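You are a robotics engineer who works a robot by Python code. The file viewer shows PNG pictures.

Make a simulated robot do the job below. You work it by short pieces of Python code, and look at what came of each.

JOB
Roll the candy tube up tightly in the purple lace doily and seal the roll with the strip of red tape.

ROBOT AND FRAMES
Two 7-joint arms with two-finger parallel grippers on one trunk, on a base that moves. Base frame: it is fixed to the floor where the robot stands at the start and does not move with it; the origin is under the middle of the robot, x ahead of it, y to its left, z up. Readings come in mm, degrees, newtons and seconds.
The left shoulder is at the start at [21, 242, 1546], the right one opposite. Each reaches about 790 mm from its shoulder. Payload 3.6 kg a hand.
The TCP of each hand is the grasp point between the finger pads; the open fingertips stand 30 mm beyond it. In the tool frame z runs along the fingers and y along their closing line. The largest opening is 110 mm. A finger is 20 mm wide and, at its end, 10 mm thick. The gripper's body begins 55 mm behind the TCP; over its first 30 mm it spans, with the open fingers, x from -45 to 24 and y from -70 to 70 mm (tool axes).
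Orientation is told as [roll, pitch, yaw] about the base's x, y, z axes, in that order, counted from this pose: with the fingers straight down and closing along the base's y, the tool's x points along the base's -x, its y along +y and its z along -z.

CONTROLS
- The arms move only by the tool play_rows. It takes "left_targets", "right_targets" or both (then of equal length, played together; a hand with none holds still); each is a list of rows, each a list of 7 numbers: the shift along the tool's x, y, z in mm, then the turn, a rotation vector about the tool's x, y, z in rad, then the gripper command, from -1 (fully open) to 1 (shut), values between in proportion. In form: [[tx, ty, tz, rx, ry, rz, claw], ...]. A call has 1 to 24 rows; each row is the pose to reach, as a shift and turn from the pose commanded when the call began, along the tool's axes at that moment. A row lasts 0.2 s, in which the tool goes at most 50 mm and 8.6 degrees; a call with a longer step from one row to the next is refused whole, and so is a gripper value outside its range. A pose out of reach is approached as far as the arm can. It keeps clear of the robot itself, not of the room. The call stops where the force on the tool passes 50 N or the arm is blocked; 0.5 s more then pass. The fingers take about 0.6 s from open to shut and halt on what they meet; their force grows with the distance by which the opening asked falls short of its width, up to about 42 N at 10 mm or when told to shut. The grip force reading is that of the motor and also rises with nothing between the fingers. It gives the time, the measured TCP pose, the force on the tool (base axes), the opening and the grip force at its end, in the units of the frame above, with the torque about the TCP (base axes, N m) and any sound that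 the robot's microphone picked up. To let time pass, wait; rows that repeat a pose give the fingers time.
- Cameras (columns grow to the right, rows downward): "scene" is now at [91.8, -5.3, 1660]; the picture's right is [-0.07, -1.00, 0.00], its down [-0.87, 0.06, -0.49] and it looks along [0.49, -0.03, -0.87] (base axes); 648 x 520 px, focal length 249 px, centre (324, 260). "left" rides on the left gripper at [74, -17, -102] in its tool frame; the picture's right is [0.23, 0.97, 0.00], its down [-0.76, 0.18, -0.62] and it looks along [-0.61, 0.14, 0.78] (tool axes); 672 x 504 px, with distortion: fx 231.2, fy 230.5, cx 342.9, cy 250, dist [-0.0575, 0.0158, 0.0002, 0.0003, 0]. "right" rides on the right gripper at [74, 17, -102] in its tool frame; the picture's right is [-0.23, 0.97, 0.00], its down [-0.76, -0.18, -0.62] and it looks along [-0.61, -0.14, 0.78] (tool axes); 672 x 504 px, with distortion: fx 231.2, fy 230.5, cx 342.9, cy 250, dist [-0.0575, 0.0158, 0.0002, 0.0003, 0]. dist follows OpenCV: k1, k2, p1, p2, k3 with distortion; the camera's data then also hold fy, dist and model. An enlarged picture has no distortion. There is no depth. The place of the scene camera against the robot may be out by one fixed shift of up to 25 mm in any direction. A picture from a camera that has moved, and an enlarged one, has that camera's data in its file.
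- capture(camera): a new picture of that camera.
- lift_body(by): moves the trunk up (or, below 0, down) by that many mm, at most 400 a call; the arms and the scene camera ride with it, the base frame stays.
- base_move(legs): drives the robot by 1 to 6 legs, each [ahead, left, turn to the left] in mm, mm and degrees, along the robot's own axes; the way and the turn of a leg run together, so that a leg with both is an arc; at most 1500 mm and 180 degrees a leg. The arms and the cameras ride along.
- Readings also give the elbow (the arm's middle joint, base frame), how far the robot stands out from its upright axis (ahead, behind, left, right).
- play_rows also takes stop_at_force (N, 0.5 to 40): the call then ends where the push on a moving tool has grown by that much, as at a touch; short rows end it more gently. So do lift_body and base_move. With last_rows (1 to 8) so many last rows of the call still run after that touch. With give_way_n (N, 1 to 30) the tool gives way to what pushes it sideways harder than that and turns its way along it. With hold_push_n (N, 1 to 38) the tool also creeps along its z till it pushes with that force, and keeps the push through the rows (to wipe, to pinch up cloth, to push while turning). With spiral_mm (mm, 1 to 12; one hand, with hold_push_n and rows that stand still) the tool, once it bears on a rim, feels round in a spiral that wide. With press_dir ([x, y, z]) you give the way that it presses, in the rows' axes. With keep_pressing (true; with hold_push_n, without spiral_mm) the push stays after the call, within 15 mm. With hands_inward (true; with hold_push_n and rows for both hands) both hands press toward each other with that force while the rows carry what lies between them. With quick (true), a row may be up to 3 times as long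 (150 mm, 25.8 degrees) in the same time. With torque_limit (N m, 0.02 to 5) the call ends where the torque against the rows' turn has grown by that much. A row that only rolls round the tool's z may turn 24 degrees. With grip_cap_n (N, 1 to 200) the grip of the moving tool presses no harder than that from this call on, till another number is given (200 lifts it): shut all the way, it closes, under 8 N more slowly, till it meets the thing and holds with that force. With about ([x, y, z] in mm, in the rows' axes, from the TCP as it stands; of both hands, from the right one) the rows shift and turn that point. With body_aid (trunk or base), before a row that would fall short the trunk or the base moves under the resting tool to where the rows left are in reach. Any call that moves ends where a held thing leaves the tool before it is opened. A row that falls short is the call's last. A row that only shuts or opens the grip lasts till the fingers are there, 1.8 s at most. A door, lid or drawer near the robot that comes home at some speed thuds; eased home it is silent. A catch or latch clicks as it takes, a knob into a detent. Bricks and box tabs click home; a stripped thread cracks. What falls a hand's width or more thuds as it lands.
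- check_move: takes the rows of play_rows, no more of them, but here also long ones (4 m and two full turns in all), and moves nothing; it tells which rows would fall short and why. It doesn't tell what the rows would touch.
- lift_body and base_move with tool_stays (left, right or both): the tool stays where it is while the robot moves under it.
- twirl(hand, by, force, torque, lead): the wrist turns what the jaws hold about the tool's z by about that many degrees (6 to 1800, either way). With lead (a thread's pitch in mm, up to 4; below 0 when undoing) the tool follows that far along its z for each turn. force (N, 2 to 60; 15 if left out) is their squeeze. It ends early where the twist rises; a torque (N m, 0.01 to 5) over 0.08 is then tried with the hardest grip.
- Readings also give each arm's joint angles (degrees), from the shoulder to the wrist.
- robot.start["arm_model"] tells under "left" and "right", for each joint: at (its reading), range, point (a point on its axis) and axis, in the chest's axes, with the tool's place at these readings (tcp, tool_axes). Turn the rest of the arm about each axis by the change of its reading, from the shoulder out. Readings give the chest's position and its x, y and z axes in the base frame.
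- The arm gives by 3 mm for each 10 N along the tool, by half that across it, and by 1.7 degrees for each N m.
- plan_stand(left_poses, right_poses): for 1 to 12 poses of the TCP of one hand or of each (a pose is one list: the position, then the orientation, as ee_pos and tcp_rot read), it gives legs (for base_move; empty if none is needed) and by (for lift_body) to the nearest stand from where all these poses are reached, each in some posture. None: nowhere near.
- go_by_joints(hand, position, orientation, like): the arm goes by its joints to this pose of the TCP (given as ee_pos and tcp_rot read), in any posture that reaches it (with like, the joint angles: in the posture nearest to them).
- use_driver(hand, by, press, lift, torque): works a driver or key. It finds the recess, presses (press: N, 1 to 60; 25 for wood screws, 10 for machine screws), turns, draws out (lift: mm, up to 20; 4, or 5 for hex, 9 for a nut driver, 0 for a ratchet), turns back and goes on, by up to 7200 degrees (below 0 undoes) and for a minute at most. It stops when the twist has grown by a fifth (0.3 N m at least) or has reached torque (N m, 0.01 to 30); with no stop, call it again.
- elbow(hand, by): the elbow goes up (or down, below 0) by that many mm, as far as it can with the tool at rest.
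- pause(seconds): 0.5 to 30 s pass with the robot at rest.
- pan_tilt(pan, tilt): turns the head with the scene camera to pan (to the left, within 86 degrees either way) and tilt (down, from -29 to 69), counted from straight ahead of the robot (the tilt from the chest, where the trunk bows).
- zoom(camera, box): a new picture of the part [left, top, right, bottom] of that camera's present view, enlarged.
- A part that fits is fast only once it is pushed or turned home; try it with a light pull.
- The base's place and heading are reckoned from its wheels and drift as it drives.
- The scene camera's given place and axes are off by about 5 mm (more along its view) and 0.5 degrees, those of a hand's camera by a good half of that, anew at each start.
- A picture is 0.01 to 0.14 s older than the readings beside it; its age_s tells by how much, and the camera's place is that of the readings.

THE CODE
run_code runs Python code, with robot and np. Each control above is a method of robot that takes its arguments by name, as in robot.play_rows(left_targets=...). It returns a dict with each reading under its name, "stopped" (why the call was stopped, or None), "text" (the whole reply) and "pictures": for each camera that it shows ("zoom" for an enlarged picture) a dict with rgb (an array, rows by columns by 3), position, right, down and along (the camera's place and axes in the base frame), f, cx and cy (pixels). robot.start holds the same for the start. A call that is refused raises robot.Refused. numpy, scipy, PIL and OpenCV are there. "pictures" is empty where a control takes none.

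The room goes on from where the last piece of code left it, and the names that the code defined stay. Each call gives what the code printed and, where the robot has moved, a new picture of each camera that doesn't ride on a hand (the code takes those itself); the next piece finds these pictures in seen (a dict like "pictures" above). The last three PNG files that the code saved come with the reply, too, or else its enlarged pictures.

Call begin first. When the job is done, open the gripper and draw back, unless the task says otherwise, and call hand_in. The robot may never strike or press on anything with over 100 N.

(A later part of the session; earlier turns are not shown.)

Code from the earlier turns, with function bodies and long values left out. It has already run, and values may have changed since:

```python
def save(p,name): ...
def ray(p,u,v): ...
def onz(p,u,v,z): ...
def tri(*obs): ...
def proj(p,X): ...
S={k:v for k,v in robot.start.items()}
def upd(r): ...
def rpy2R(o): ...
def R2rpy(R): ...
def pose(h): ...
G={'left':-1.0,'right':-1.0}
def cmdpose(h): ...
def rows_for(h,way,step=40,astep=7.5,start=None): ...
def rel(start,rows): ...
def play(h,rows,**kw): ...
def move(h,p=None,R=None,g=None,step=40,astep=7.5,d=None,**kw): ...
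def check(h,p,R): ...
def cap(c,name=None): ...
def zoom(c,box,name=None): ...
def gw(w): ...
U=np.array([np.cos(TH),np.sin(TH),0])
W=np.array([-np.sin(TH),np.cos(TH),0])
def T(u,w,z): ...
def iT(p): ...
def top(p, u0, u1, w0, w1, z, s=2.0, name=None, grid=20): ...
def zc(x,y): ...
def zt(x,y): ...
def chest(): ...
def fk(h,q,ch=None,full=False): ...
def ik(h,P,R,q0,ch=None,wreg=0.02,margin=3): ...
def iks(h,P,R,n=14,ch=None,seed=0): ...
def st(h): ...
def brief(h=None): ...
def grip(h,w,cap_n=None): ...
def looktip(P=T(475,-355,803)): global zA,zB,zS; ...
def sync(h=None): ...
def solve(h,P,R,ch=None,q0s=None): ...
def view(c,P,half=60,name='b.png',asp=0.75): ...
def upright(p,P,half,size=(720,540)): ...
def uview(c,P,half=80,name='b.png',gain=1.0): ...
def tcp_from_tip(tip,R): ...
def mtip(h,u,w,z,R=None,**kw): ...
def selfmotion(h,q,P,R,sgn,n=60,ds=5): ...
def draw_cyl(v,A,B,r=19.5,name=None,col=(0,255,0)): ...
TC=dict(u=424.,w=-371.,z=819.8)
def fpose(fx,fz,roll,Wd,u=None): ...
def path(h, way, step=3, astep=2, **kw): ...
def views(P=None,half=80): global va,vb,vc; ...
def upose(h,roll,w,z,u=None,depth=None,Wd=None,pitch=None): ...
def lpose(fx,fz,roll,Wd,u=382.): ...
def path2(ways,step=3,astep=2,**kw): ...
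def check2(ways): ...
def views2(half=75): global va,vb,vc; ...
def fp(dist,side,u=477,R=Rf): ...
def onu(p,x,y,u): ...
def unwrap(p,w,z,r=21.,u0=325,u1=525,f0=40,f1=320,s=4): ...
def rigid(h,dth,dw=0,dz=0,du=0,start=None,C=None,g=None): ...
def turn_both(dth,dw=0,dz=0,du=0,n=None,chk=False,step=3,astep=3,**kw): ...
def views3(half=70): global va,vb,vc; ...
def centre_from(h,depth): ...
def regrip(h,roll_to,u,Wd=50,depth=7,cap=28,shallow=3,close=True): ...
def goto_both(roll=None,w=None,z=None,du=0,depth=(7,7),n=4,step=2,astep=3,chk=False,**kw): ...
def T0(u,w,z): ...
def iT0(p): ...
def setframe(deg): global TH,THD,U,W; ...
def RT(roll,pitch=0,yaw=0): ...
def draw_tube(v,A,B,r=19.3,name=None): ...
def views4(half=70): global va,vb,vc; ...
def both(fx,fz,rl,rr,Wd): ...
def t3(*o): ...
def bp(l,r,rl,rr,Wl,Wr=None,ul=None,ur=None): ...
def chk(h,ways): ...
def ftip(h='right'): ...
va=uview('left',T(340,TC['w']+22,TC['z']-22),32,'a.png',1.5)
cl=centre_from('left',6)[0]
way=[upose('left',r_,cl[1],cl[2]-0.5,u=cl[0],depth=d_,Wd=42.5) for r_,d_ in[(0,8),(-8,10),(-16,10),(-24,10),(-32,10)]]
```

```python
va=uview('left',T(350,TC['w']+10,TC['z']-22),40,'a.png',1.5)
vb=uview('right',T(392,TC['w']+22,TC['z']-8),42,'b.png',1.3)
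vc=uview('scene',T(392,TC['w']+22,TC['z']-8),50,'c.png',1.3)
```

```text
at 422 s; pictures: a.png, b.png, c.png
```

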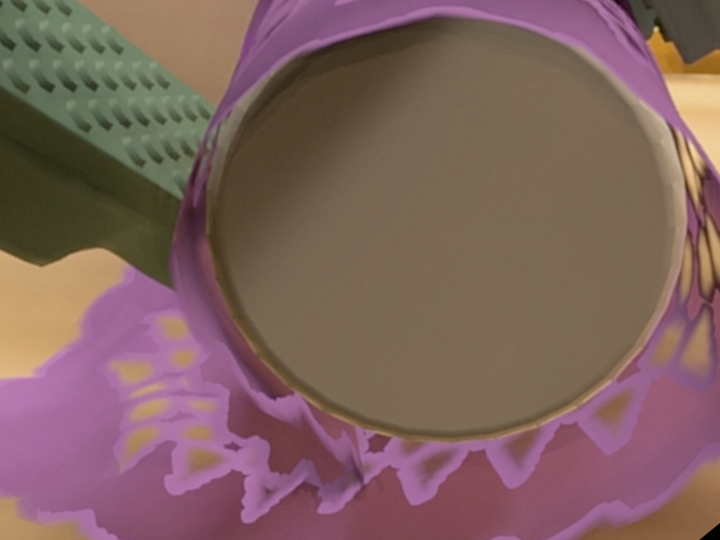

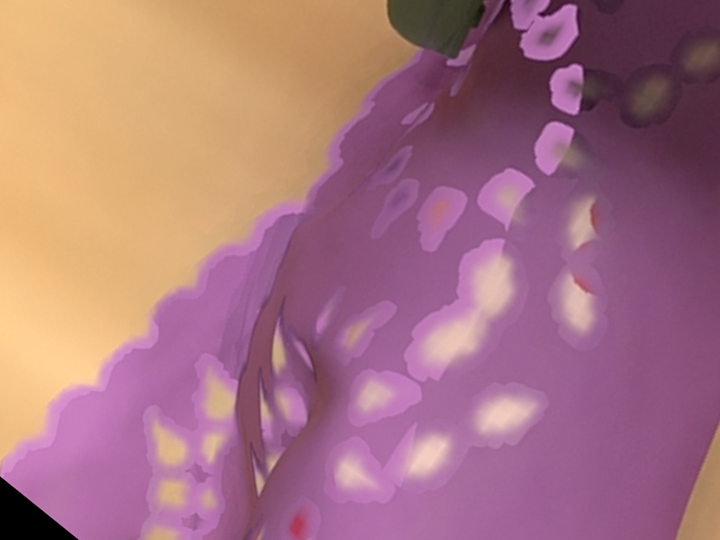

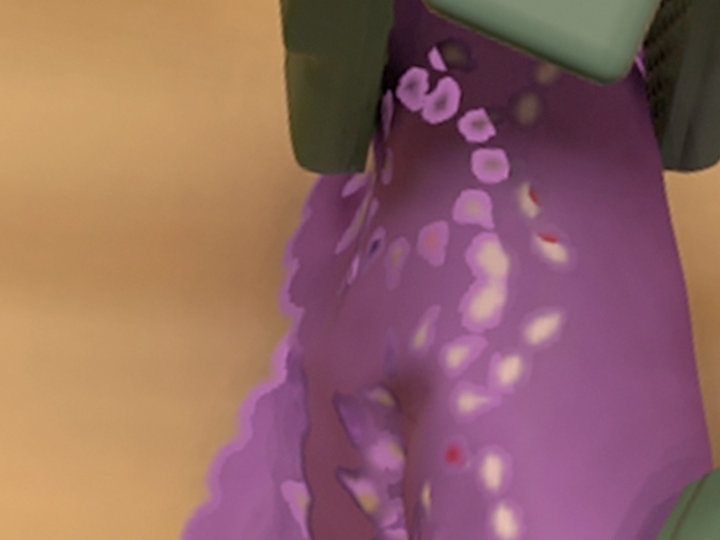

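```python
grip('left',0,36); r=upd(robot.pause(seconds=0.5)); sync()
cr=centre_from('right',5.5)[0]; print(cr,centre_from('left',10))
grip('right',42.5,200); sync('right')
way=[upose('right',r_,cr[1],cr[2]-0.3,u=u_,depth=d_,Wd=42.5) for r_,d_,u_ in[(0,8,425),(-8,10,423),(-16,10,421),(-24,10,420),(-32,10,420)]]
chk('right',way)
path('right',way,step=3,astep=2.5); brief()
views4(70)
```

```text
left T [ 321.2 -429.4  860.8] rot [-43.8, -40.4, 52.7] F [ 0.1  2.4 -0.9] w 39.7 gf 34.7 q [ 45.  14. -93. 101.   7. -81. 142.] elb [ 158.  -81. 1007.]
[ 426.2 -436.1  845.5] (array([ 344.3, -438.1,  846.5]), np.float64(-31.8))
right T [ 427.6 -438.7  869.5] rot [5.7, -0.1, 20.6] F [-0.3 -0.5  0.2] w 43.0 gf 0.6 q [  56.   14.  -60.   72.   87. -108.   82.] elb [ 212. -653. 1061.]
every row is in reach
right T [ 418.3 -427.8  862.3] rot [-32.2, 0.3, 20.4] F [ 0.6 -1.1  0.8] w 42.7 gf 1.3 q [  64.   -9.  -76.   43.   84. -132.   99.] elb [ 225. -530. 1091.]
left T [ 321.1 -429.6  860.8] rot [-43.9, -40.3, 52.9] F [0.3 1.5 0.6] w 39.7 gf 33.1 q [ 45.  14. -93. 101.   7. -82. 142.] elb [ 159.  -77. 1007.]
right T [ 418.3 -427.8  862.3] rot [-32.2, 0.3, 20.4] F [ 0.6 -1.1  0.8] w 42.7 gf 1.3 q [  64.   -9.  -76.   43.   84. -132.   99.] elb [ 225. -530. 1091.]
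at 429 s; pictures: scene, a.png, b.png, c.png
```

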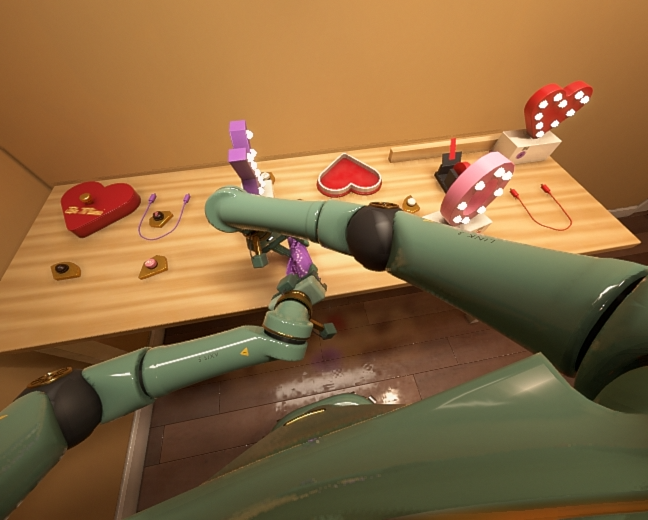

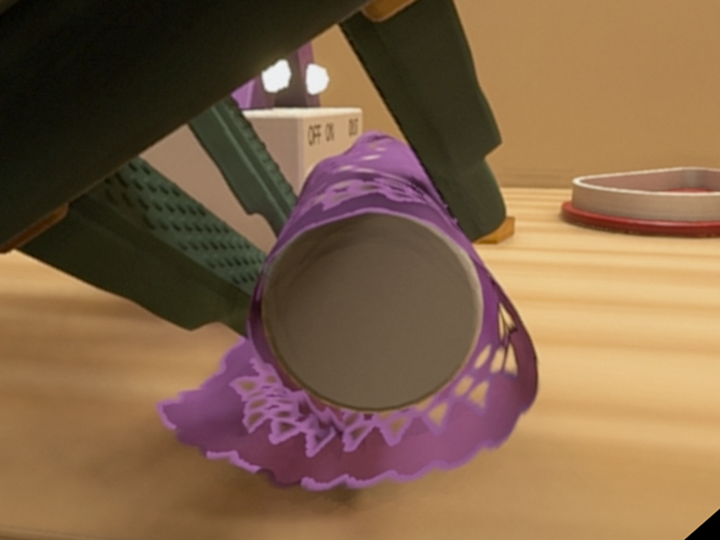

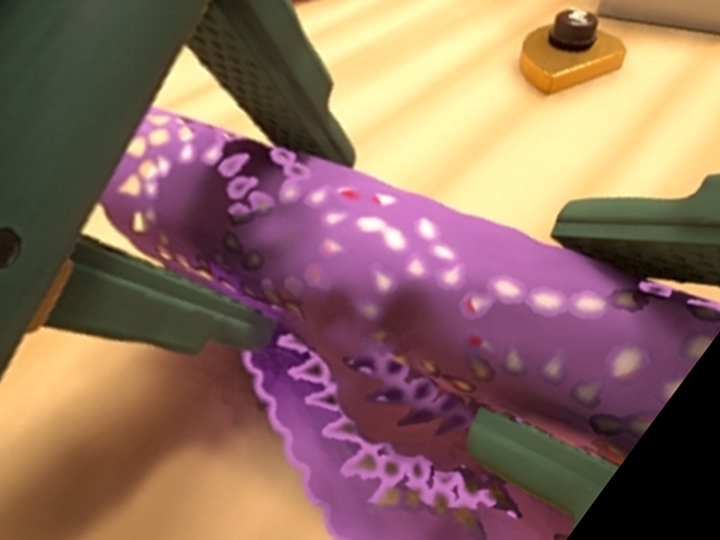

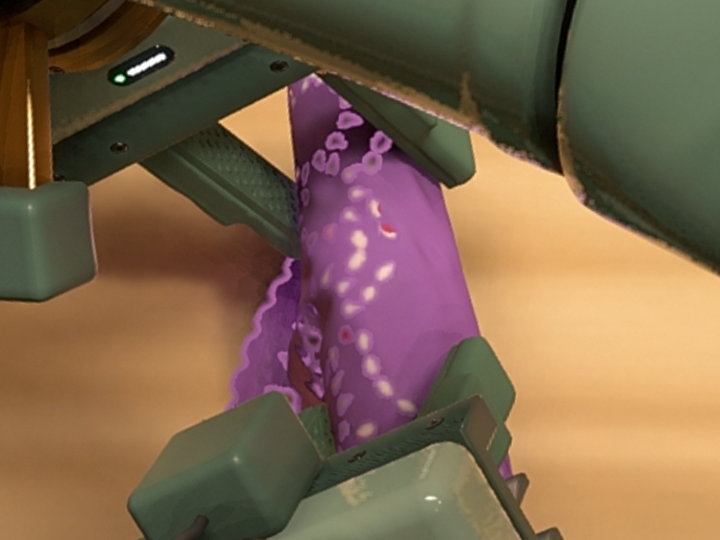

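```python
way=[upose('right',r_,cr[1],cr[2],u=u_,depth=d_,Wd=42.5) for r_,d_,u_ in[(-26,8,420),(-20,6,420),(-14,5.5,420)]]
path('right',way,step=3,astep=2.5); grip('right',0,36); r=upd(robot.pause(seconds=0.5)); sync()
cl=centre_from('left',10)[0]
grip('left',42.5,200); sync('left')
way=[upose('left',r_,cl[1],cl[2],u=u_,depth=d_,Wd=42.5) for r_,d_,u_ in[(-26,8,345),(-20,6,346),(-14,6,347)]]
path('left',way,step=3,astep=2.5); grip('left',0,36); r=upd(robot.pause(seconds=0.5)); sync()
print(centre_from('left',6),centre_from('right',5.5)); brief()
views4(70)
```

```text
right T [ 419.7 -429.8  869.1] rot [-14.3, 0.0, 20.4] F [-0.  -2.1  1.1] w 42.9 gf 1.0 q [  61.    4.  -69.   63.   87. -125.   96.] elb [ 226. -599. 1078.]
right T [ 418.3 -432.3  869.8] rot [-14.1, 0.1, 20.5] F [ 1.1 -2.9  2.4] w 40.1 gf 23.2 q [  61.    4.  -69.   63.   87. -125.   96.] elb [ 226. -601. 1077.]
left T [ 320.6 -427.4  861.3] rot [-43.7, -40.5, 52.7] F [ 0.   0.9 -1.4] w 42.7 gf 0.6 q [ 45.  14. -93. 101.   7. -82. 142.] elb [ 162.  -76. 1006.]
left T [ 324.5 -433.7  866.2] rot [-21.6, -47.7, 36.8] F [ 0.2 -0.3  0.2] w 42.4 gf 0.0 q [ 46.   7. -91.  98.  19. -98. 132.] elb [ 165. -112. 1010.]
left T [ 324.7 -433.8  865.7] rot [-21.5, -47.6, 36.8] F [-1.4  1.8 -0.2] w 39.3 gf 33.3 q [ 46.   7. -91.  98.  19. -98. 131.] elb [ 166. -114. 1004.]
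(array([ 347.2, -439.2,  845.7]), np.float64(-14.3)) (array([ 418.4, -438.1,  845.9]), np.float64(-14.1))
left T [ 324.3 -434.2  866.1] rot [-21.5, -47.7, 37.0] F [0.4 1.1 0.1] w 39.3 gf 33.3 q [ 46.   7. -90.  98.  20. -98. 132.] elb [ 163. -114. 1004.]
right T [ 418.3 -432.2  869.7] rot [-14.1, 0.0, 20.8] F [-1.2 -0.7 -1. ] w 39.9 gf 32.6 q [  61.    4.  -69.   63.   87. -125.   96.] elb [ 225. -602. 1076.]
at 436 s; pictures: scene, a.png, b.png, c.png
```

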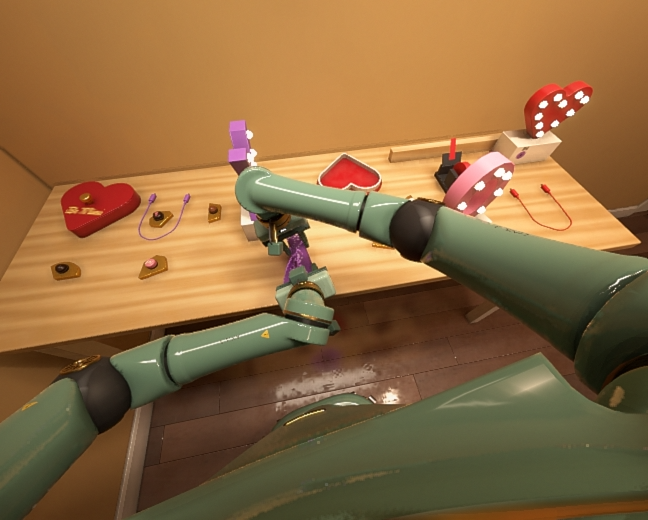

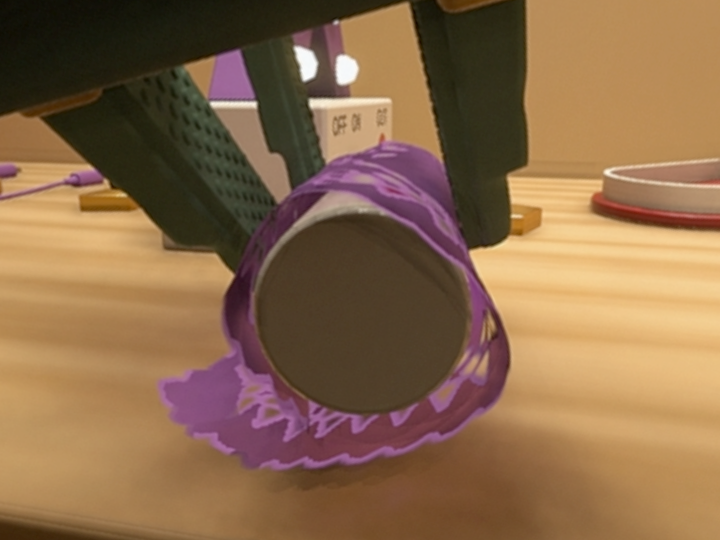

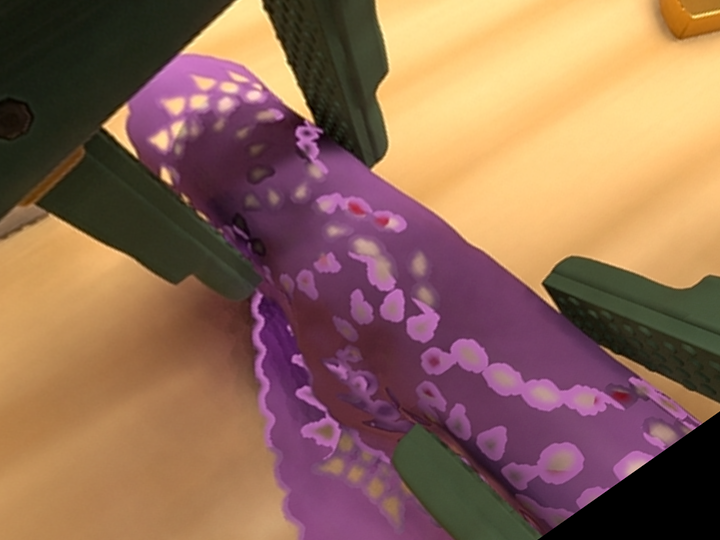

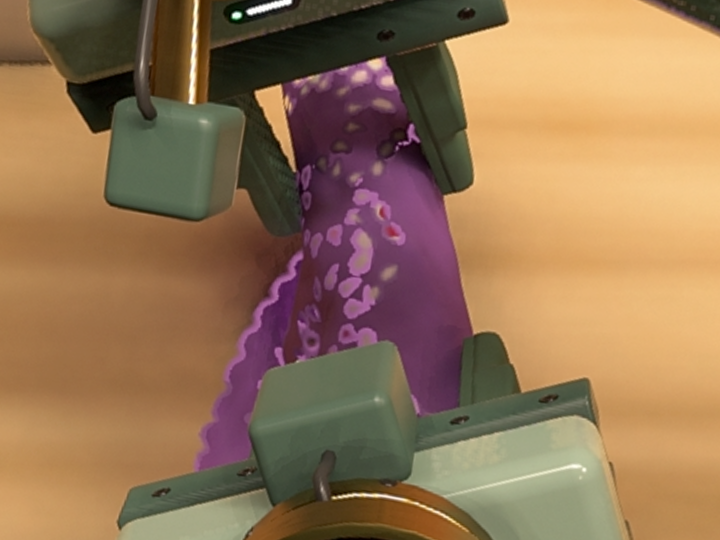

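```python
print(onu(va,363,310,302),onu(va,256,310,302),onu(va,470,310,302),onu(va,363,207,302),onu(va,363,413,302))
TC['w']=-438.6;TC['z']=845.8
turn_both(-19,dw=-18,dz=-4,du=7,n=3,step=2.5,astep=2.5)
turn_both(0,dw=-4,dz=-10,n=1,step=2)
print(centre_from('left',6),centre_from('right',5.5),TC)
views4(70)
```

```text
[ 302.         -437.13441809  844.47539914] [ 302.         -418.97046782  843.89737411] [ 302.         -454.72433712  845.03515698] [ 302.         -437.11355932  861.78976422] [ 302.         -437.15717018  825.58942734]
left T [ 330.3 -444.7  858. ] rot [-45.4, -39.7, 53.6] F [-0.5  1.3 -0.6] w 39.2 gf 32.9 q [ 46.  11. -92.  97.   6. -78. 142.] elb [ 169.  -93. 1005.]
right T [ 426.5 -442.6  862.2] rot [-32.9, 0.1, 20.6] F [ 1.3 -2.   0.4] w 39.9 gf 33.2 q [  64.   -7.  -76.   43.   83. -132.   98.] elb [ 226. -537. 1093.]
left T [ 331.  -448.1  850.4] rot [-45.4, -39.6, 53.6] F [-2.5  2.5  0.2] w 39.2 gf 32.8 q [ 45.  10. -93.  95.   4. -77. 143.] elb [ 162.  -96. 1003.]
right T [ 426.9 -445.6  852.1] rot [-32.8, 0.2, 20.8] F [ 1.8 -0.8  1.4] w 39.9 gf 32.0 q [  64.   -7.  -76.   42.   81. -129.   96.] elb [ 225. -537. 1089.]
(array([ 353.9, -459.6,  832.8]), np.float64(-33.3)) (array([ 426.9, -458.9,  831.5]), np.float64(-32.8)) {'u': 383.5, 'w': -460.6, 'z': 831.8}
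at 440 s; pictures: scene, a.png, b.png, c.png
```

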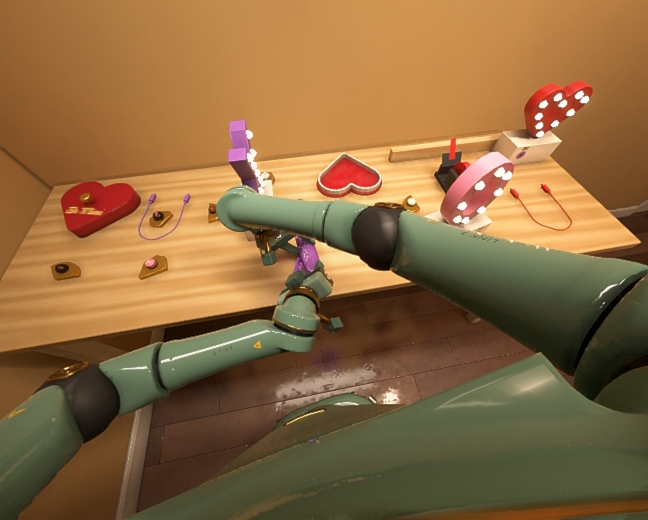

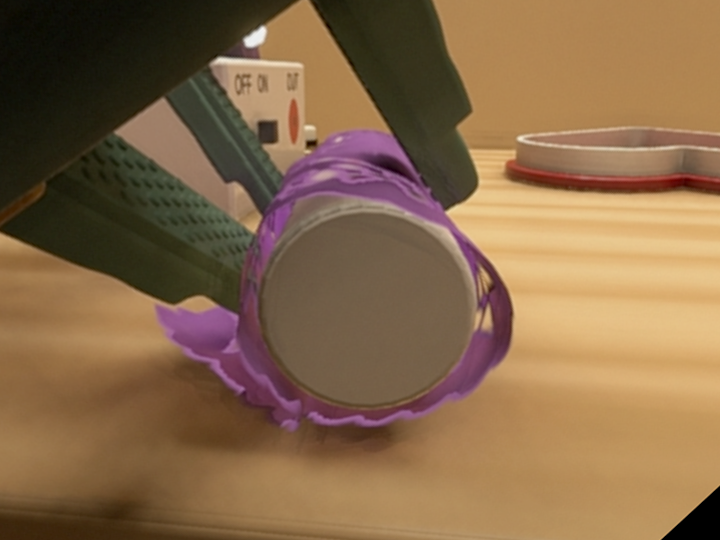

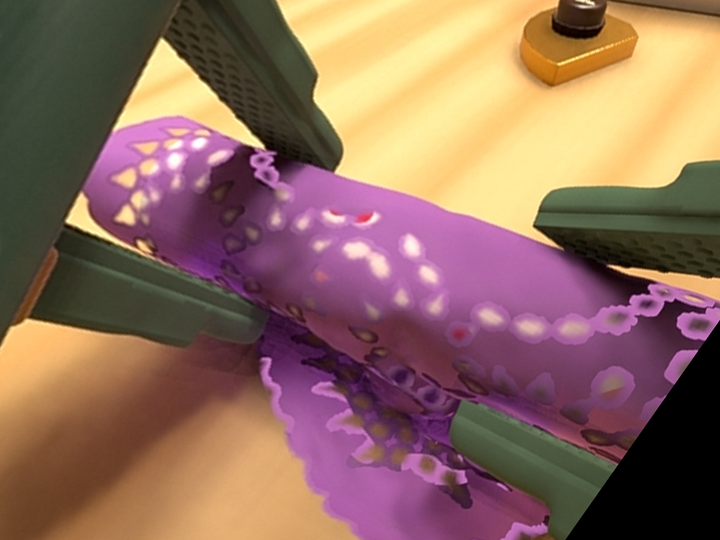

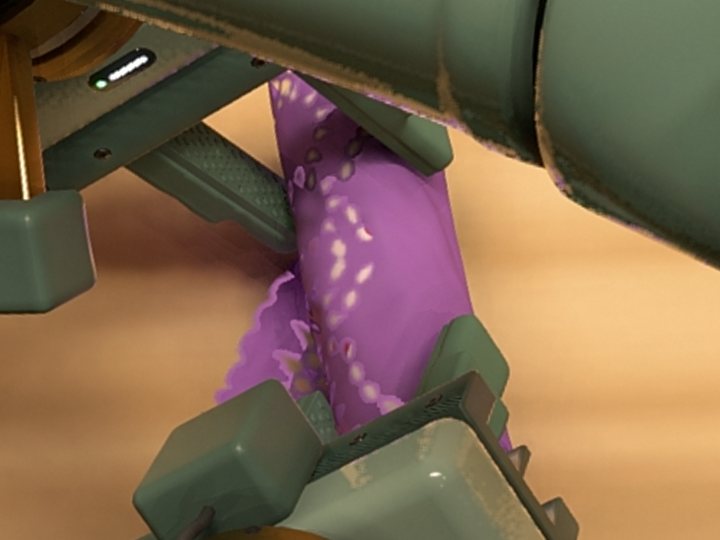

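```python
turn_both(1,dw=-4,dz=-8,n=1,step=1.5)
print(centre_from('left',6),centre_from('right',5.5),TC)
r=turn_both(1,dw=-2,dz=-4,n=1,step=1,stop_at_force=5); sync()
print(centre_from('left',6),centre_from('right',5.5),TC)
TC['w']=(centre_from('left',6)[0][1]+centre_from('right',5.5)[0][1])/2;TC['z']=820.5
views4(70)
```

```text
left T [ 331.4 -452.5  841.7] rot [-44.6, -40.0, 53.0] F [-3.2  3.8  0.3] w 39.2 gf 33.3 q [ 46.   9. -94.  93.   4. -77. 143.] elb [ 160. -104. 1002.]
right T [ 425.1 -448.9  846.6] rot [-32.3, 0.2, 20.8] F [ 3.9 -3.7  2.3] w 39.9 gf 32.5 q [  63.   -7.  -76.   42.   80. -127.   94.] elb [ 225. -541. 1088.]
(array([ 354.3, -463.8,  824. ]), np.float64(-32.5)) (array([ 425.1, -462. ,  825.9]), np.float64(-32.3)) {'u': 383.5, 'w': -464.6, 'z': 823.8}
STOP stopped in row 5 (right hand): the force on the tool changed by as much as was asked; the commanded pose now lies on the row's line, as far along as the tool got
left T [ 329.5 -452.3  841.2] rot [-43.9, -40.6, 52.8] F [-1.1  2.2  1.3] w 39.2 gf 33.2 q [ 45.   8. -94.  92.   4. -77. 143.] elb [ 162. -105. 1003.]
right T [ 425.4 -449.5  845.6] rot [-31.4, 0.1, 20.9] F [-0.1 -2.6  1.9] w 39.9 gf 32.8 q [  63.   -6.  -76.   43.   80. -126.   93.] elb [ 224. -542. 1084.]
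(array([ 352.5, -463.3,  823.4]), np.float64(-31.8)) (array([ 425.5, -462.2,  824.7]), np.float64(-31.4)) {'u': 383.5, 'w': -464.6, 'z': 823.8}
at 443 s; pictures: scene, a.png, b.png, c.png
```

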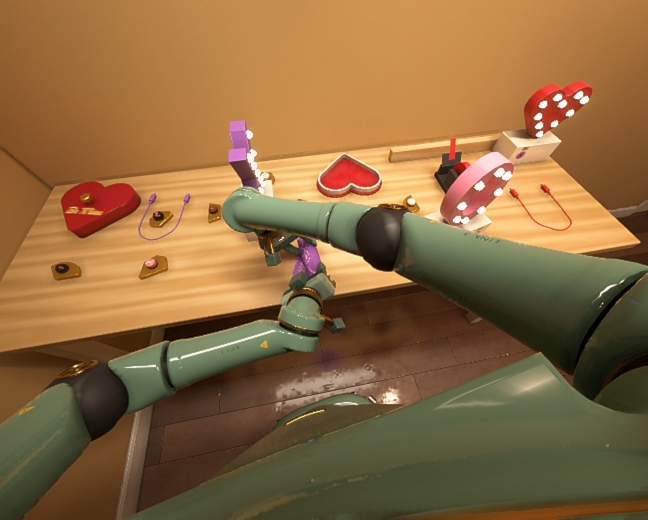

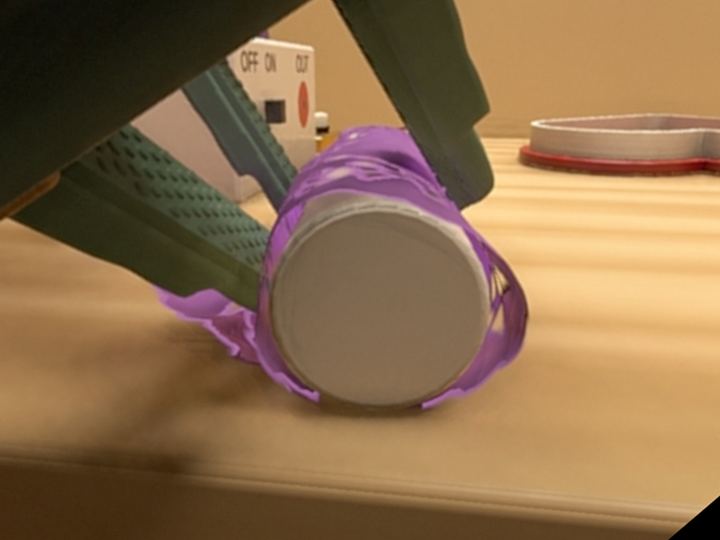

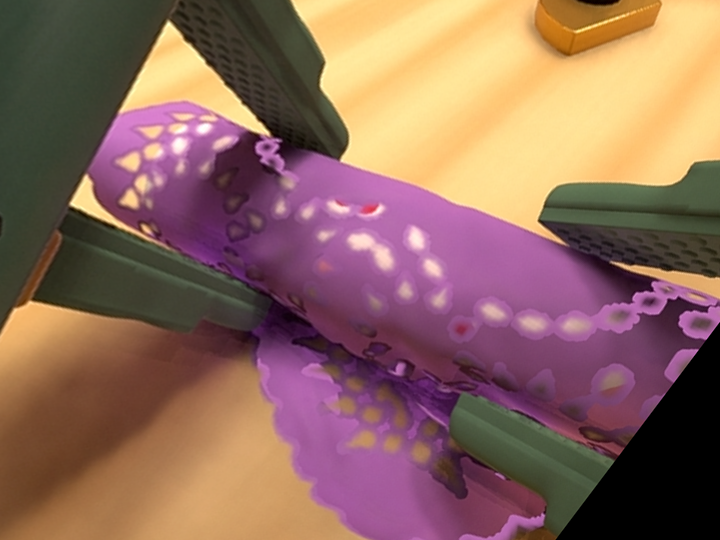

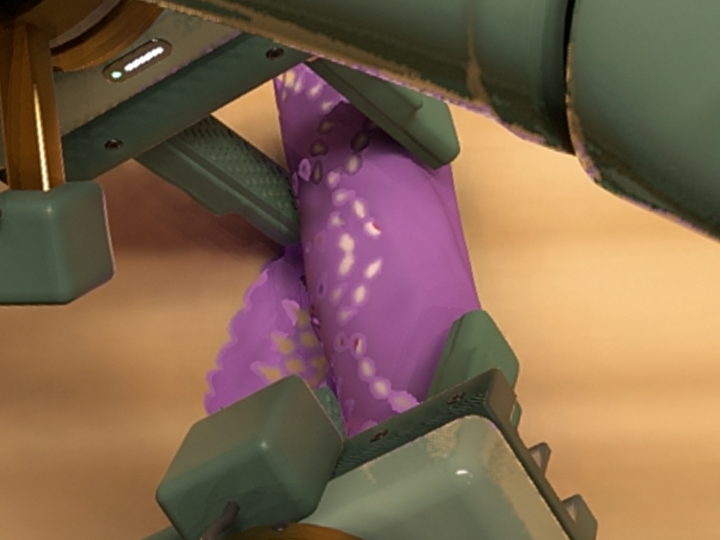

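```python
r=upd(robot.play_rows(left_targets=[[0,0,0,0,0,0,1]]*3,right_targets=[[0,0,0,0,0,0,1]]*3,grip_cap_n=5)); brief()
r=goto_both(roll=-28.5,w=-465.0,z=820.3,depth=(6,5.5),n=3,step=1,astep=1.5)
views4(70)
```

```text
left T [ 329.4 -452.7  841.1] rot [-43.4, -41.1, 52.1] F [-0.8  2.2  1.1] w 40.2 gf 8.2 q [ 45.   8. -94.  92.   4. -77. 142.] elb [ 162. -110. 1004.]
right T [ 425.4 -449.5  845.3] rot [-31.7, 0.1, 20.6] F [ 0.5 -2.9  3.1] w 40.2 gf 6.4 q [  63.   -7.  -76.   42.   79. -126.   93.] elb [ 223. -543. 1089.]
left T [ 330.7 -453.4  841.2] rot [-41.0, -42.3, 50.8] F [ 2.1 -1.4  4. ] w 40.2 gf 7.7 q [ 45.   7. -93.  91.   6. -79. 141.] elb [ 160. -111. 1002.]
right T [ 425.2 -452.3  842.7] rot [-28.3, -0.3, 20.5] F [ 1.2 -0.7 12.1] w 40.2 gf 6.7 q [  62.   -3.  -75.   47.   80. -125.   94.] elb [ 227. -562. 1081.]
(array([ 353.8, -463.6,  823. ]), np.float64(-29.0)) (array([ 425.4, -463.9,  821.1]), np.float64(-28.3))
at 445 s; pictures: scene, a.png, b.png, c.png
```

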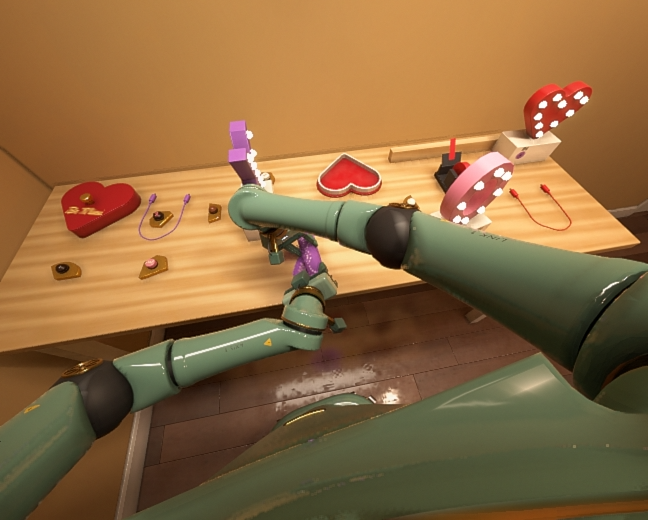

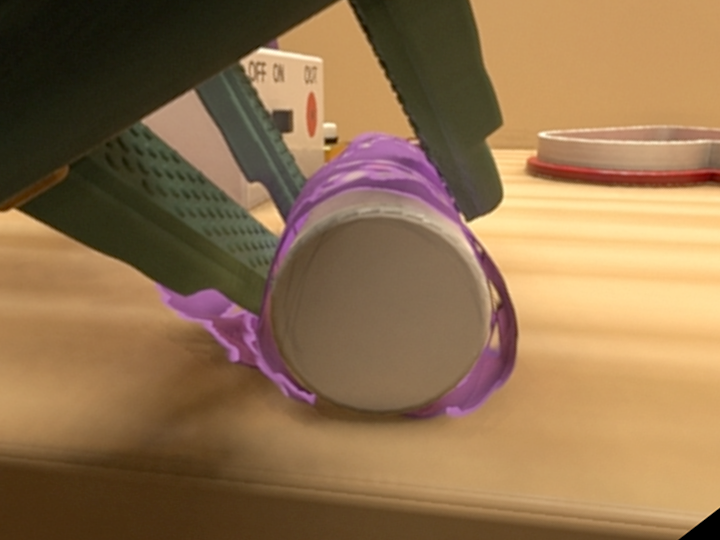

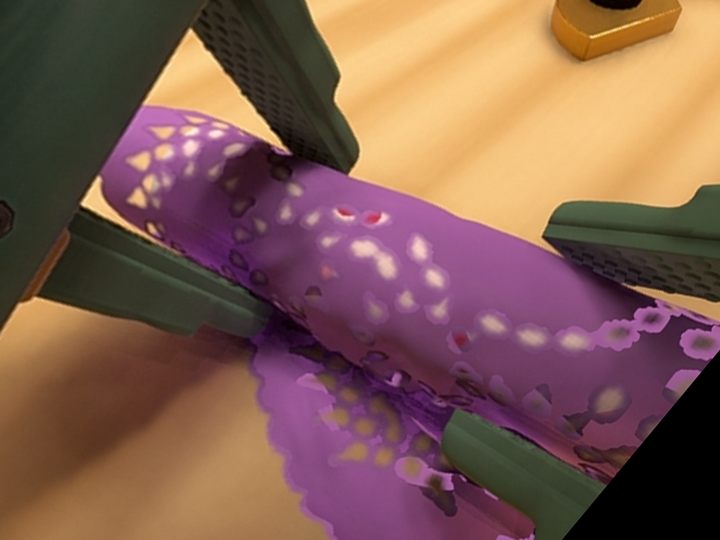

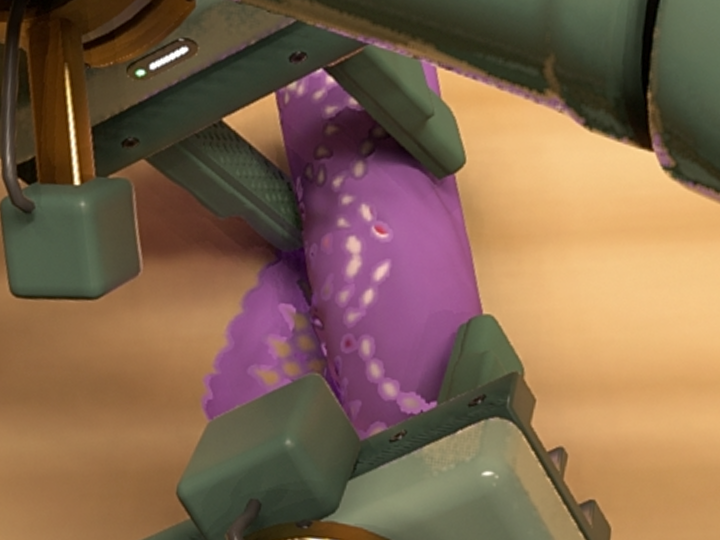

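```python
def vs(name='c.png',half=75,P=None): return uview('scene',P if P is not None else T(385,-455,815),half,name,1.2)
v0=vs('b.png')
turn_both(0,dw=-8,n=1,step=1)
print(centre_from('left',6),centre_from('right',5.5))
v1=vs('c.png'); va=uview('left',T(TC['u']-55,TC['w']+3,TC['z']),70,'a.png',1.3)
```

```text
left T [ 331.  -462.2  839.9] rot [-40.3, -42.6, 49.9] F [-1.3  2.9  3.2] w 40.3 gf 4.9 q [ 45.   6. -93.  90.   6. -79. 140.] elb [ 156. -119. 1005.]
right T [ 426.3 -459.8  842.9] rot [-28.0, -0.2, 20.7] F [2.3 0.6 7.7] w 40.6 gf 6.8 q [  62.   -2.  -74.   50.   80. -126.   94.] elb [ 224. -569. 1081.]
(array([ 354. , -472.3,  821.6]), np.float64(-28.4)) (array([ 426.4, -471.3,  821.2]), np.float64(-28.0))
at 447 s; pictures: scene, b.png, c.png, a.png
```

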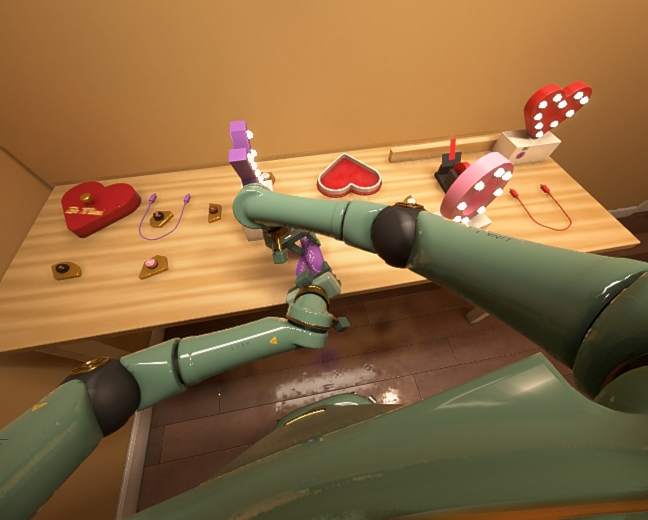

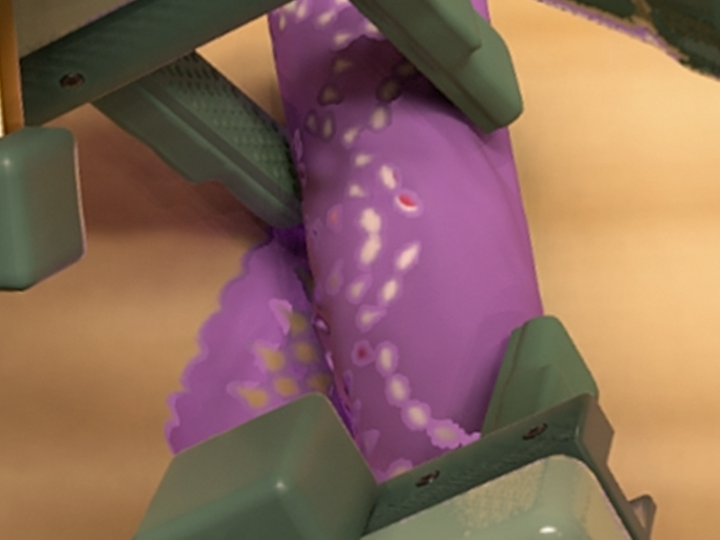

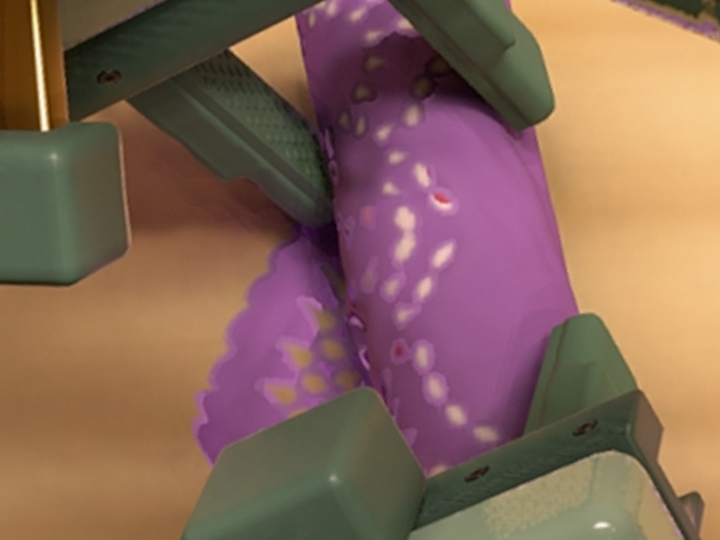

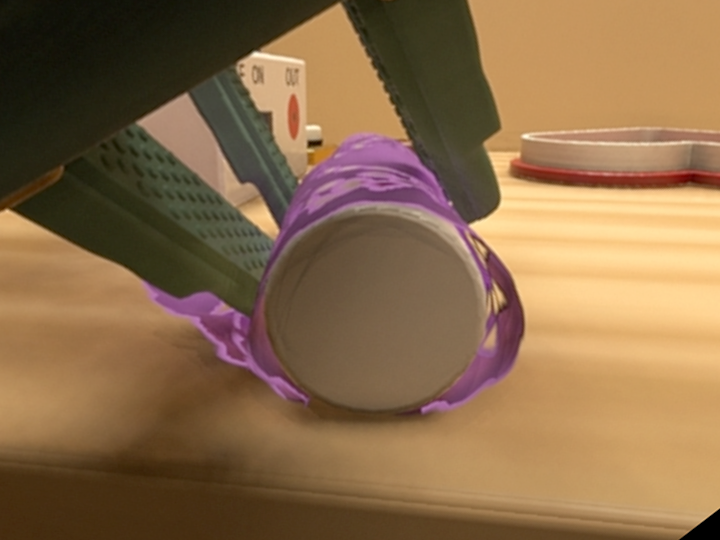

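```python
def boxpts(x0,x1,y0,y1,z0,z1,s=7):
    g=np.stack(np.meshgrid(*[np.linspace(a,b,max(2,int((b-a)/s)+1)) for a,b in((x0,x1),(y0,y1),(z0,z1))]),-1).reshape(-1,3); return g
def hand_pts(h,p,R,Wd):
    sg=-1 if h=='left' else 1
    P=[boxpts(-45,24,-70,70,-85,-55),boxpts(-60,40,-45,45,-200,-85),boxpts(55,95,sg*17-18,sg*17+18,-135,-98),boxpts(20,70,sg*10-15,sg*10+15,-140,-115),
       boxpts(-10,10,Wd/2,Wd/2+12,-55,30,4),boxpts(-10,10,-Wd/2-12,-Wd/2,-55,30,4)]
    return np.vstack(P)@R.T+p
from scipy.spatial import cKDTree
def gap(wl,wr):
    a=hand_pts('left',wl[0],wl[1],(1-wl[2])*55);b=hand_pts('right',wr[0],wr[1],(1-wr[2])*55)
    return round(float(cKDTree(a).query(b)[0].min()),1)
TC['w']=-471.8;TC['z']=820.7
pl_,pr_=pose('left'),pose('right')
print('now',gap((*pl_,gw(40)),(*pr_,gw(40))))
for ro in(-28,-20,-10):
  for u_ in(360,368,376): print(ro,u_,gap(lpose(27,-16,ro,84,u=u_),(*pr_,gw(40))))
for q in[(305,235),(248,290),(200,410),(205,455)]: print(iT(onz(v1,*q,803)).round(1))
```

```text
now 26.4
-28 360 20.6
-28 368 12.7
-28 376 5.5
-20 360 20.5
-20 368 12.6
-20 376 5.1
-10 360 20.9
-10 368 13.2
-10 376 6.4
[ 403.4 -446.5  803. ]
[ 392.  -432.1  803. ]
[ 364.9 -417.5  803. ]
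[ 354.2 -416.8  803. ]
at 447 s; pictures: none, as the robot has not moved
```

```python
grip('right',0,30); sync('right'); move('right',d=[0,0,0.6],step=1); 
r=upd(robot.pause(seconds=0.5)); brief()
def lw(fx,fz,ro,Wd,u): return lpose(fx,fz,ro,Wd,u=u)
sync('left')
r=upd(robot.play_rows(left_targets=[[0,0,0,0,0,0,gw(44)]]*2,grip_cap_n=200)); G['left']=gw(44)
way=[lw(20,-10,-26,52,355),lw(24,-8,-22,70,356),lw(25,-9,-20,84,358)]
path('left',way,step=2,astep=2)
p,R,g=lw(25,-19,-20,84,358)
move('left',p,R,g,step=1,stop_at_force=4); sync('left'); brief()
p,R=pose('left'); print(iT(p+30*R[:,2]+S['left_grip_width']/2*R[:,1]))
v0=vs('c.png'); va=uview('left',T(TC['u']-55,TC['w']+10,TC['z']),70,'a.png',1.3); vb=uview('right',T(TC['u'],TC['w']+13,TC['z']),80,'b.png',1.1)
```

```text
right T [ 426.6 -459.9  843. ] rot [-27.9, 0.1, 20.6] F [-0.9  1.6  7.6] w 40.6 gf 23.9 q [  62.   -2.  -74.   49.   81. -126.   94.] elb [ 223. -567. 1082.]
right T [ 426.5 -459.9  843. ] rot [-27.9, 0.1, 20.6] F [-0.2  0.3  8.3] w 40.6 gf 23.3 q [  62.   -2.  -74.   49.   81. -126.   94.] elb [ 223. -567. 1082.]
left T [ 331.1 -462.1  839.9] rot [-40.4, -42.5, 50.0] F [-1.5  2.   3.2] w 40.3 gf 5.2 q [ 45.   6. -93.  90.   6. -79. 140.] elb [ 156. -119. 1005.]
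right T [ 426.5 -459.9  843. ] rot [-27.9, 0.1, 20.6] F [-0.1  1.3  8.5] w 40.6 gf 23.8 q [  62.   -2.  -74.   49.   81. -126.   94.] elb [ 223. -567. 1082.]
left T [ 335.9 -477.9  849.7] rot [-29.9, -45.7, 42.9] F [ 0.8 -0.1  0.5] w 84.3 gf 0.1 q [ 45.   0. -91.  86.  13. -87. 133.] elb [ 161. -149. 1005.]
STOP stopped in row 9 (left hand): the force on the tool changed by as much as was asked; the commanded pose now lies on the row's line, as far along as the tool got
left T [ 335.6 -477.5  843.8] rot [-29.7, -45.8, 42.7] F [-0.8  0.5  1.6] w 84.3 gf 0.1 q [ 46.   0. -92.  86.  13. -87. 134.] elb [ 161. -151. 1009.]
left T [ 335.6 -477.5  843.8] rot [-29.7, -45.8, 42.7] F [-0.8  0.5  1.6] w 84.3 gf 0.1 q [ 46.   0. -92.  86.  13. -87. 134.] elb [ 161. -151. 1009.]
right T [ 425.2 -460.7  843.1] rot [-27.9, 0.1, 20.4] F [-0.3 -1.   1.6] w 40.6 gf 24.0 q [  62.   -2.  -74.   49.   81. -126.   94.] elb [ 226. -568. 1081.]
[ 358.57914651 -444.62818092  811.07330742]
at 455 s; pictures: scene, c.png, a.png, b.png
```

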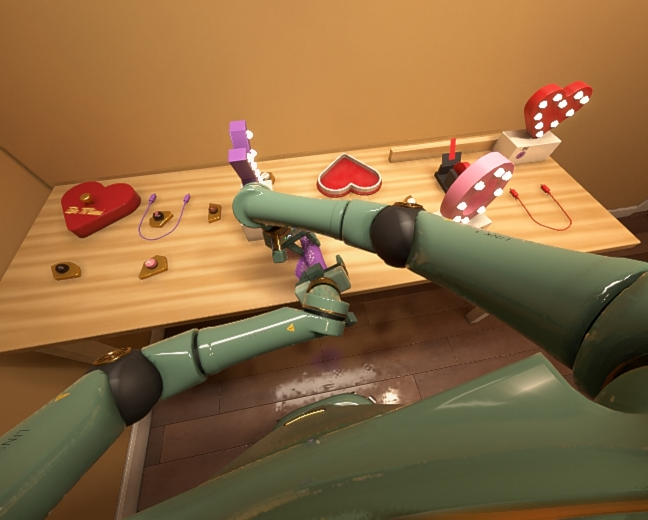

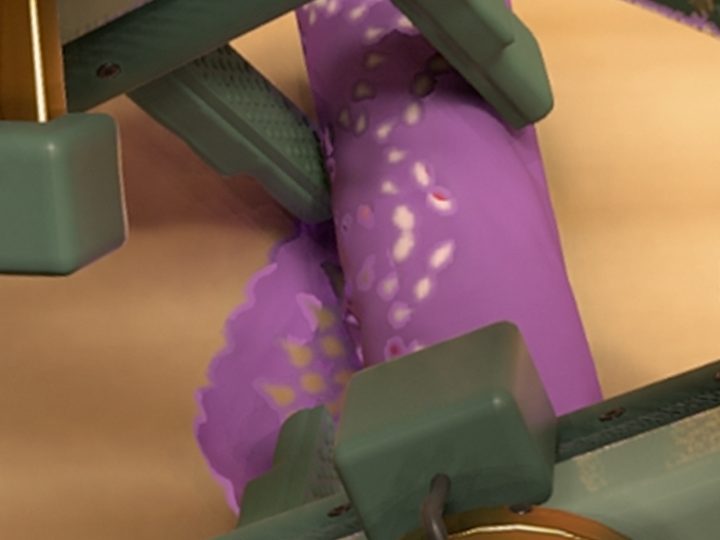

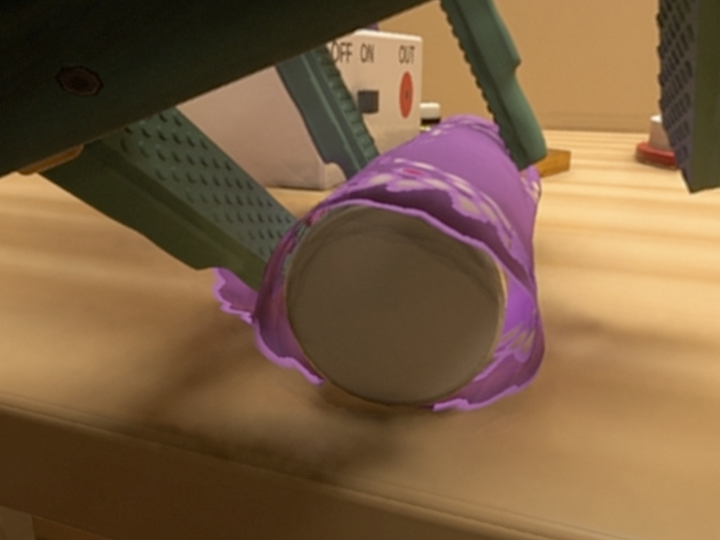

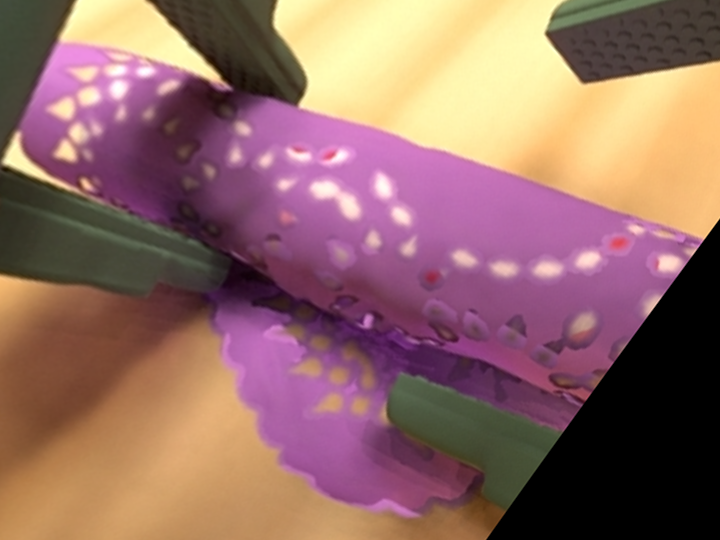

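```python
def slide(h,d,n,N,pd=(0,0,-1),pre=3,**kw):
    p,R=pose(h); g=G[h]; dl=R.T@np.array(d,float)
    rows=[[0,0,0,0,0,0,g]]*pre+[[*(dl*i/n),0,0,0,g] for i in range(1,n+1)]
    r=upd(robot.play_rows(**{h+'_targets':[[float(x) for x in r_] for r_ in rows]},hold_push_n=N,press_dir=[float(x) for x in R.T@np.array(pd,float)],**kw))
    if r['stopped']: print('STOP',r['stopped'])
    sync(h); brief(); return r
slide('left',U*5+W*7,8,5)
v1=vs('c.png'); va=uview('left',T(TC['u']-55,TC['w']+10,TC['z']),70,'a.png',1.3); vb=uview('right',T(TC['u'],TC['w']+13,TC['z']),80,'b.png',1.1)
```

```text
left T [ 339.4 -472.3  843.2] rot [-29.7, -45.8, 42.7] F [-2.7 -2.9  6. ] w 83.8 gf 0.1 q [ 46.   1. -92.  86.  13. -86. 133.] elb [ 162. -149. 1005.]
right T [ 425.1 -460.7  843.2] rot [-27.8, 0.1, 20.3] F [1.4 0.8 1.7] w 40.6 gf 24.1 q [  62.   -2.  -74.   49.   81. -126.   94.] elb [ 226. -568. 1081.]
at 458 s; pictures: scene, c.png, a.png, b.png
```

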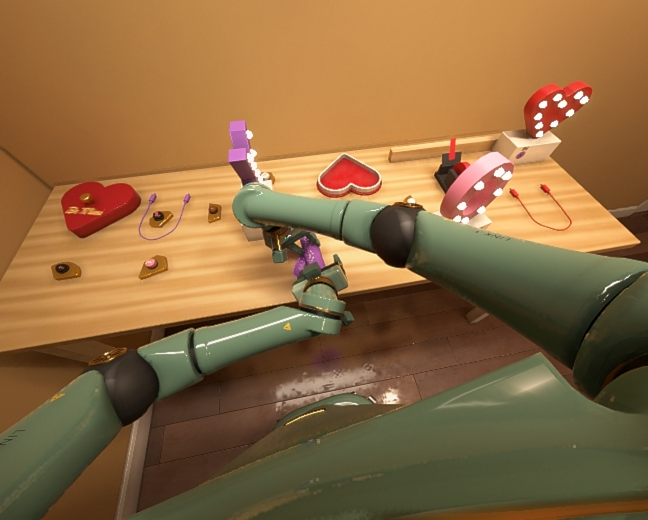

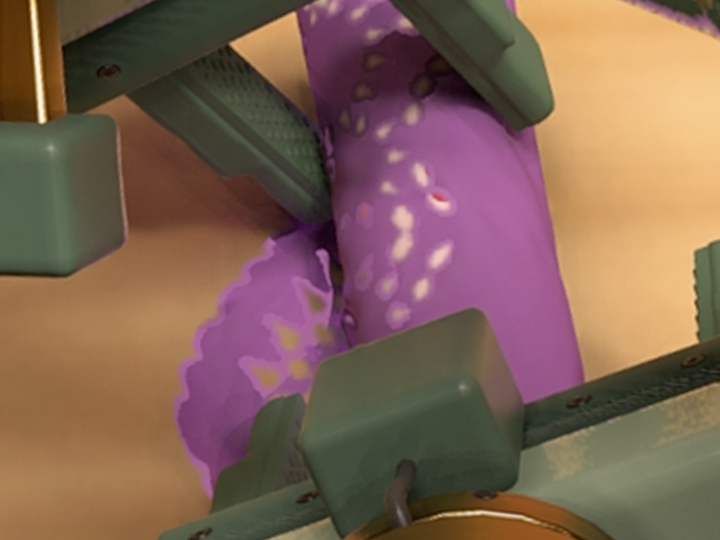

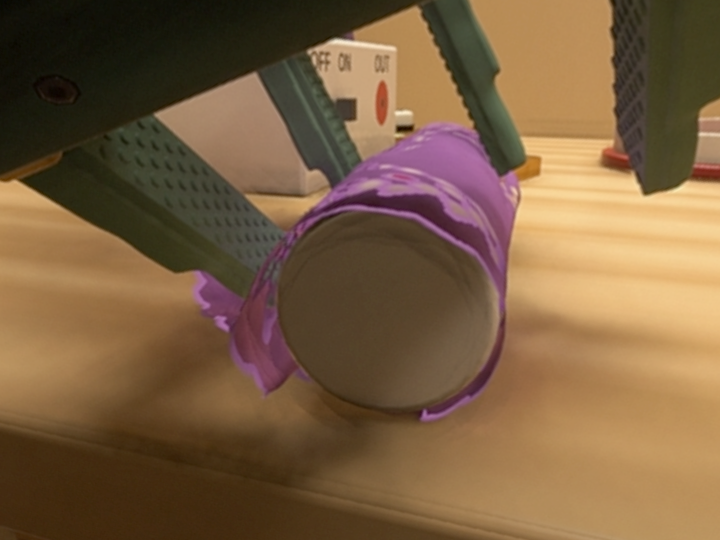

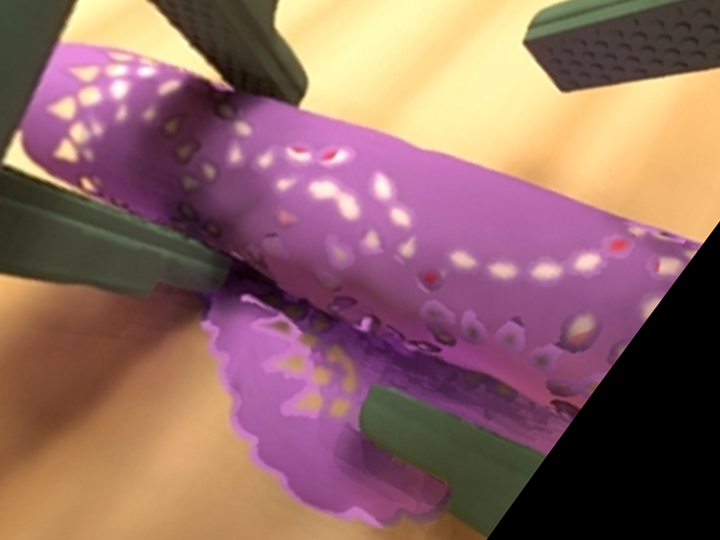

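```python
va=uview('left',T(325,TC['w']+16,TC['z']-10),28,'a.png',1.6); vb=uview('right',T(365,TC['w']+18,TC['z']-12),45,'b.png',1.5)
vb2=uview('right',T(425,TC['w']+12,TC['z']-10),45,'c.png',1.5)
```

```text
at 458 s; pictures: a.png, b.png, c.png
```

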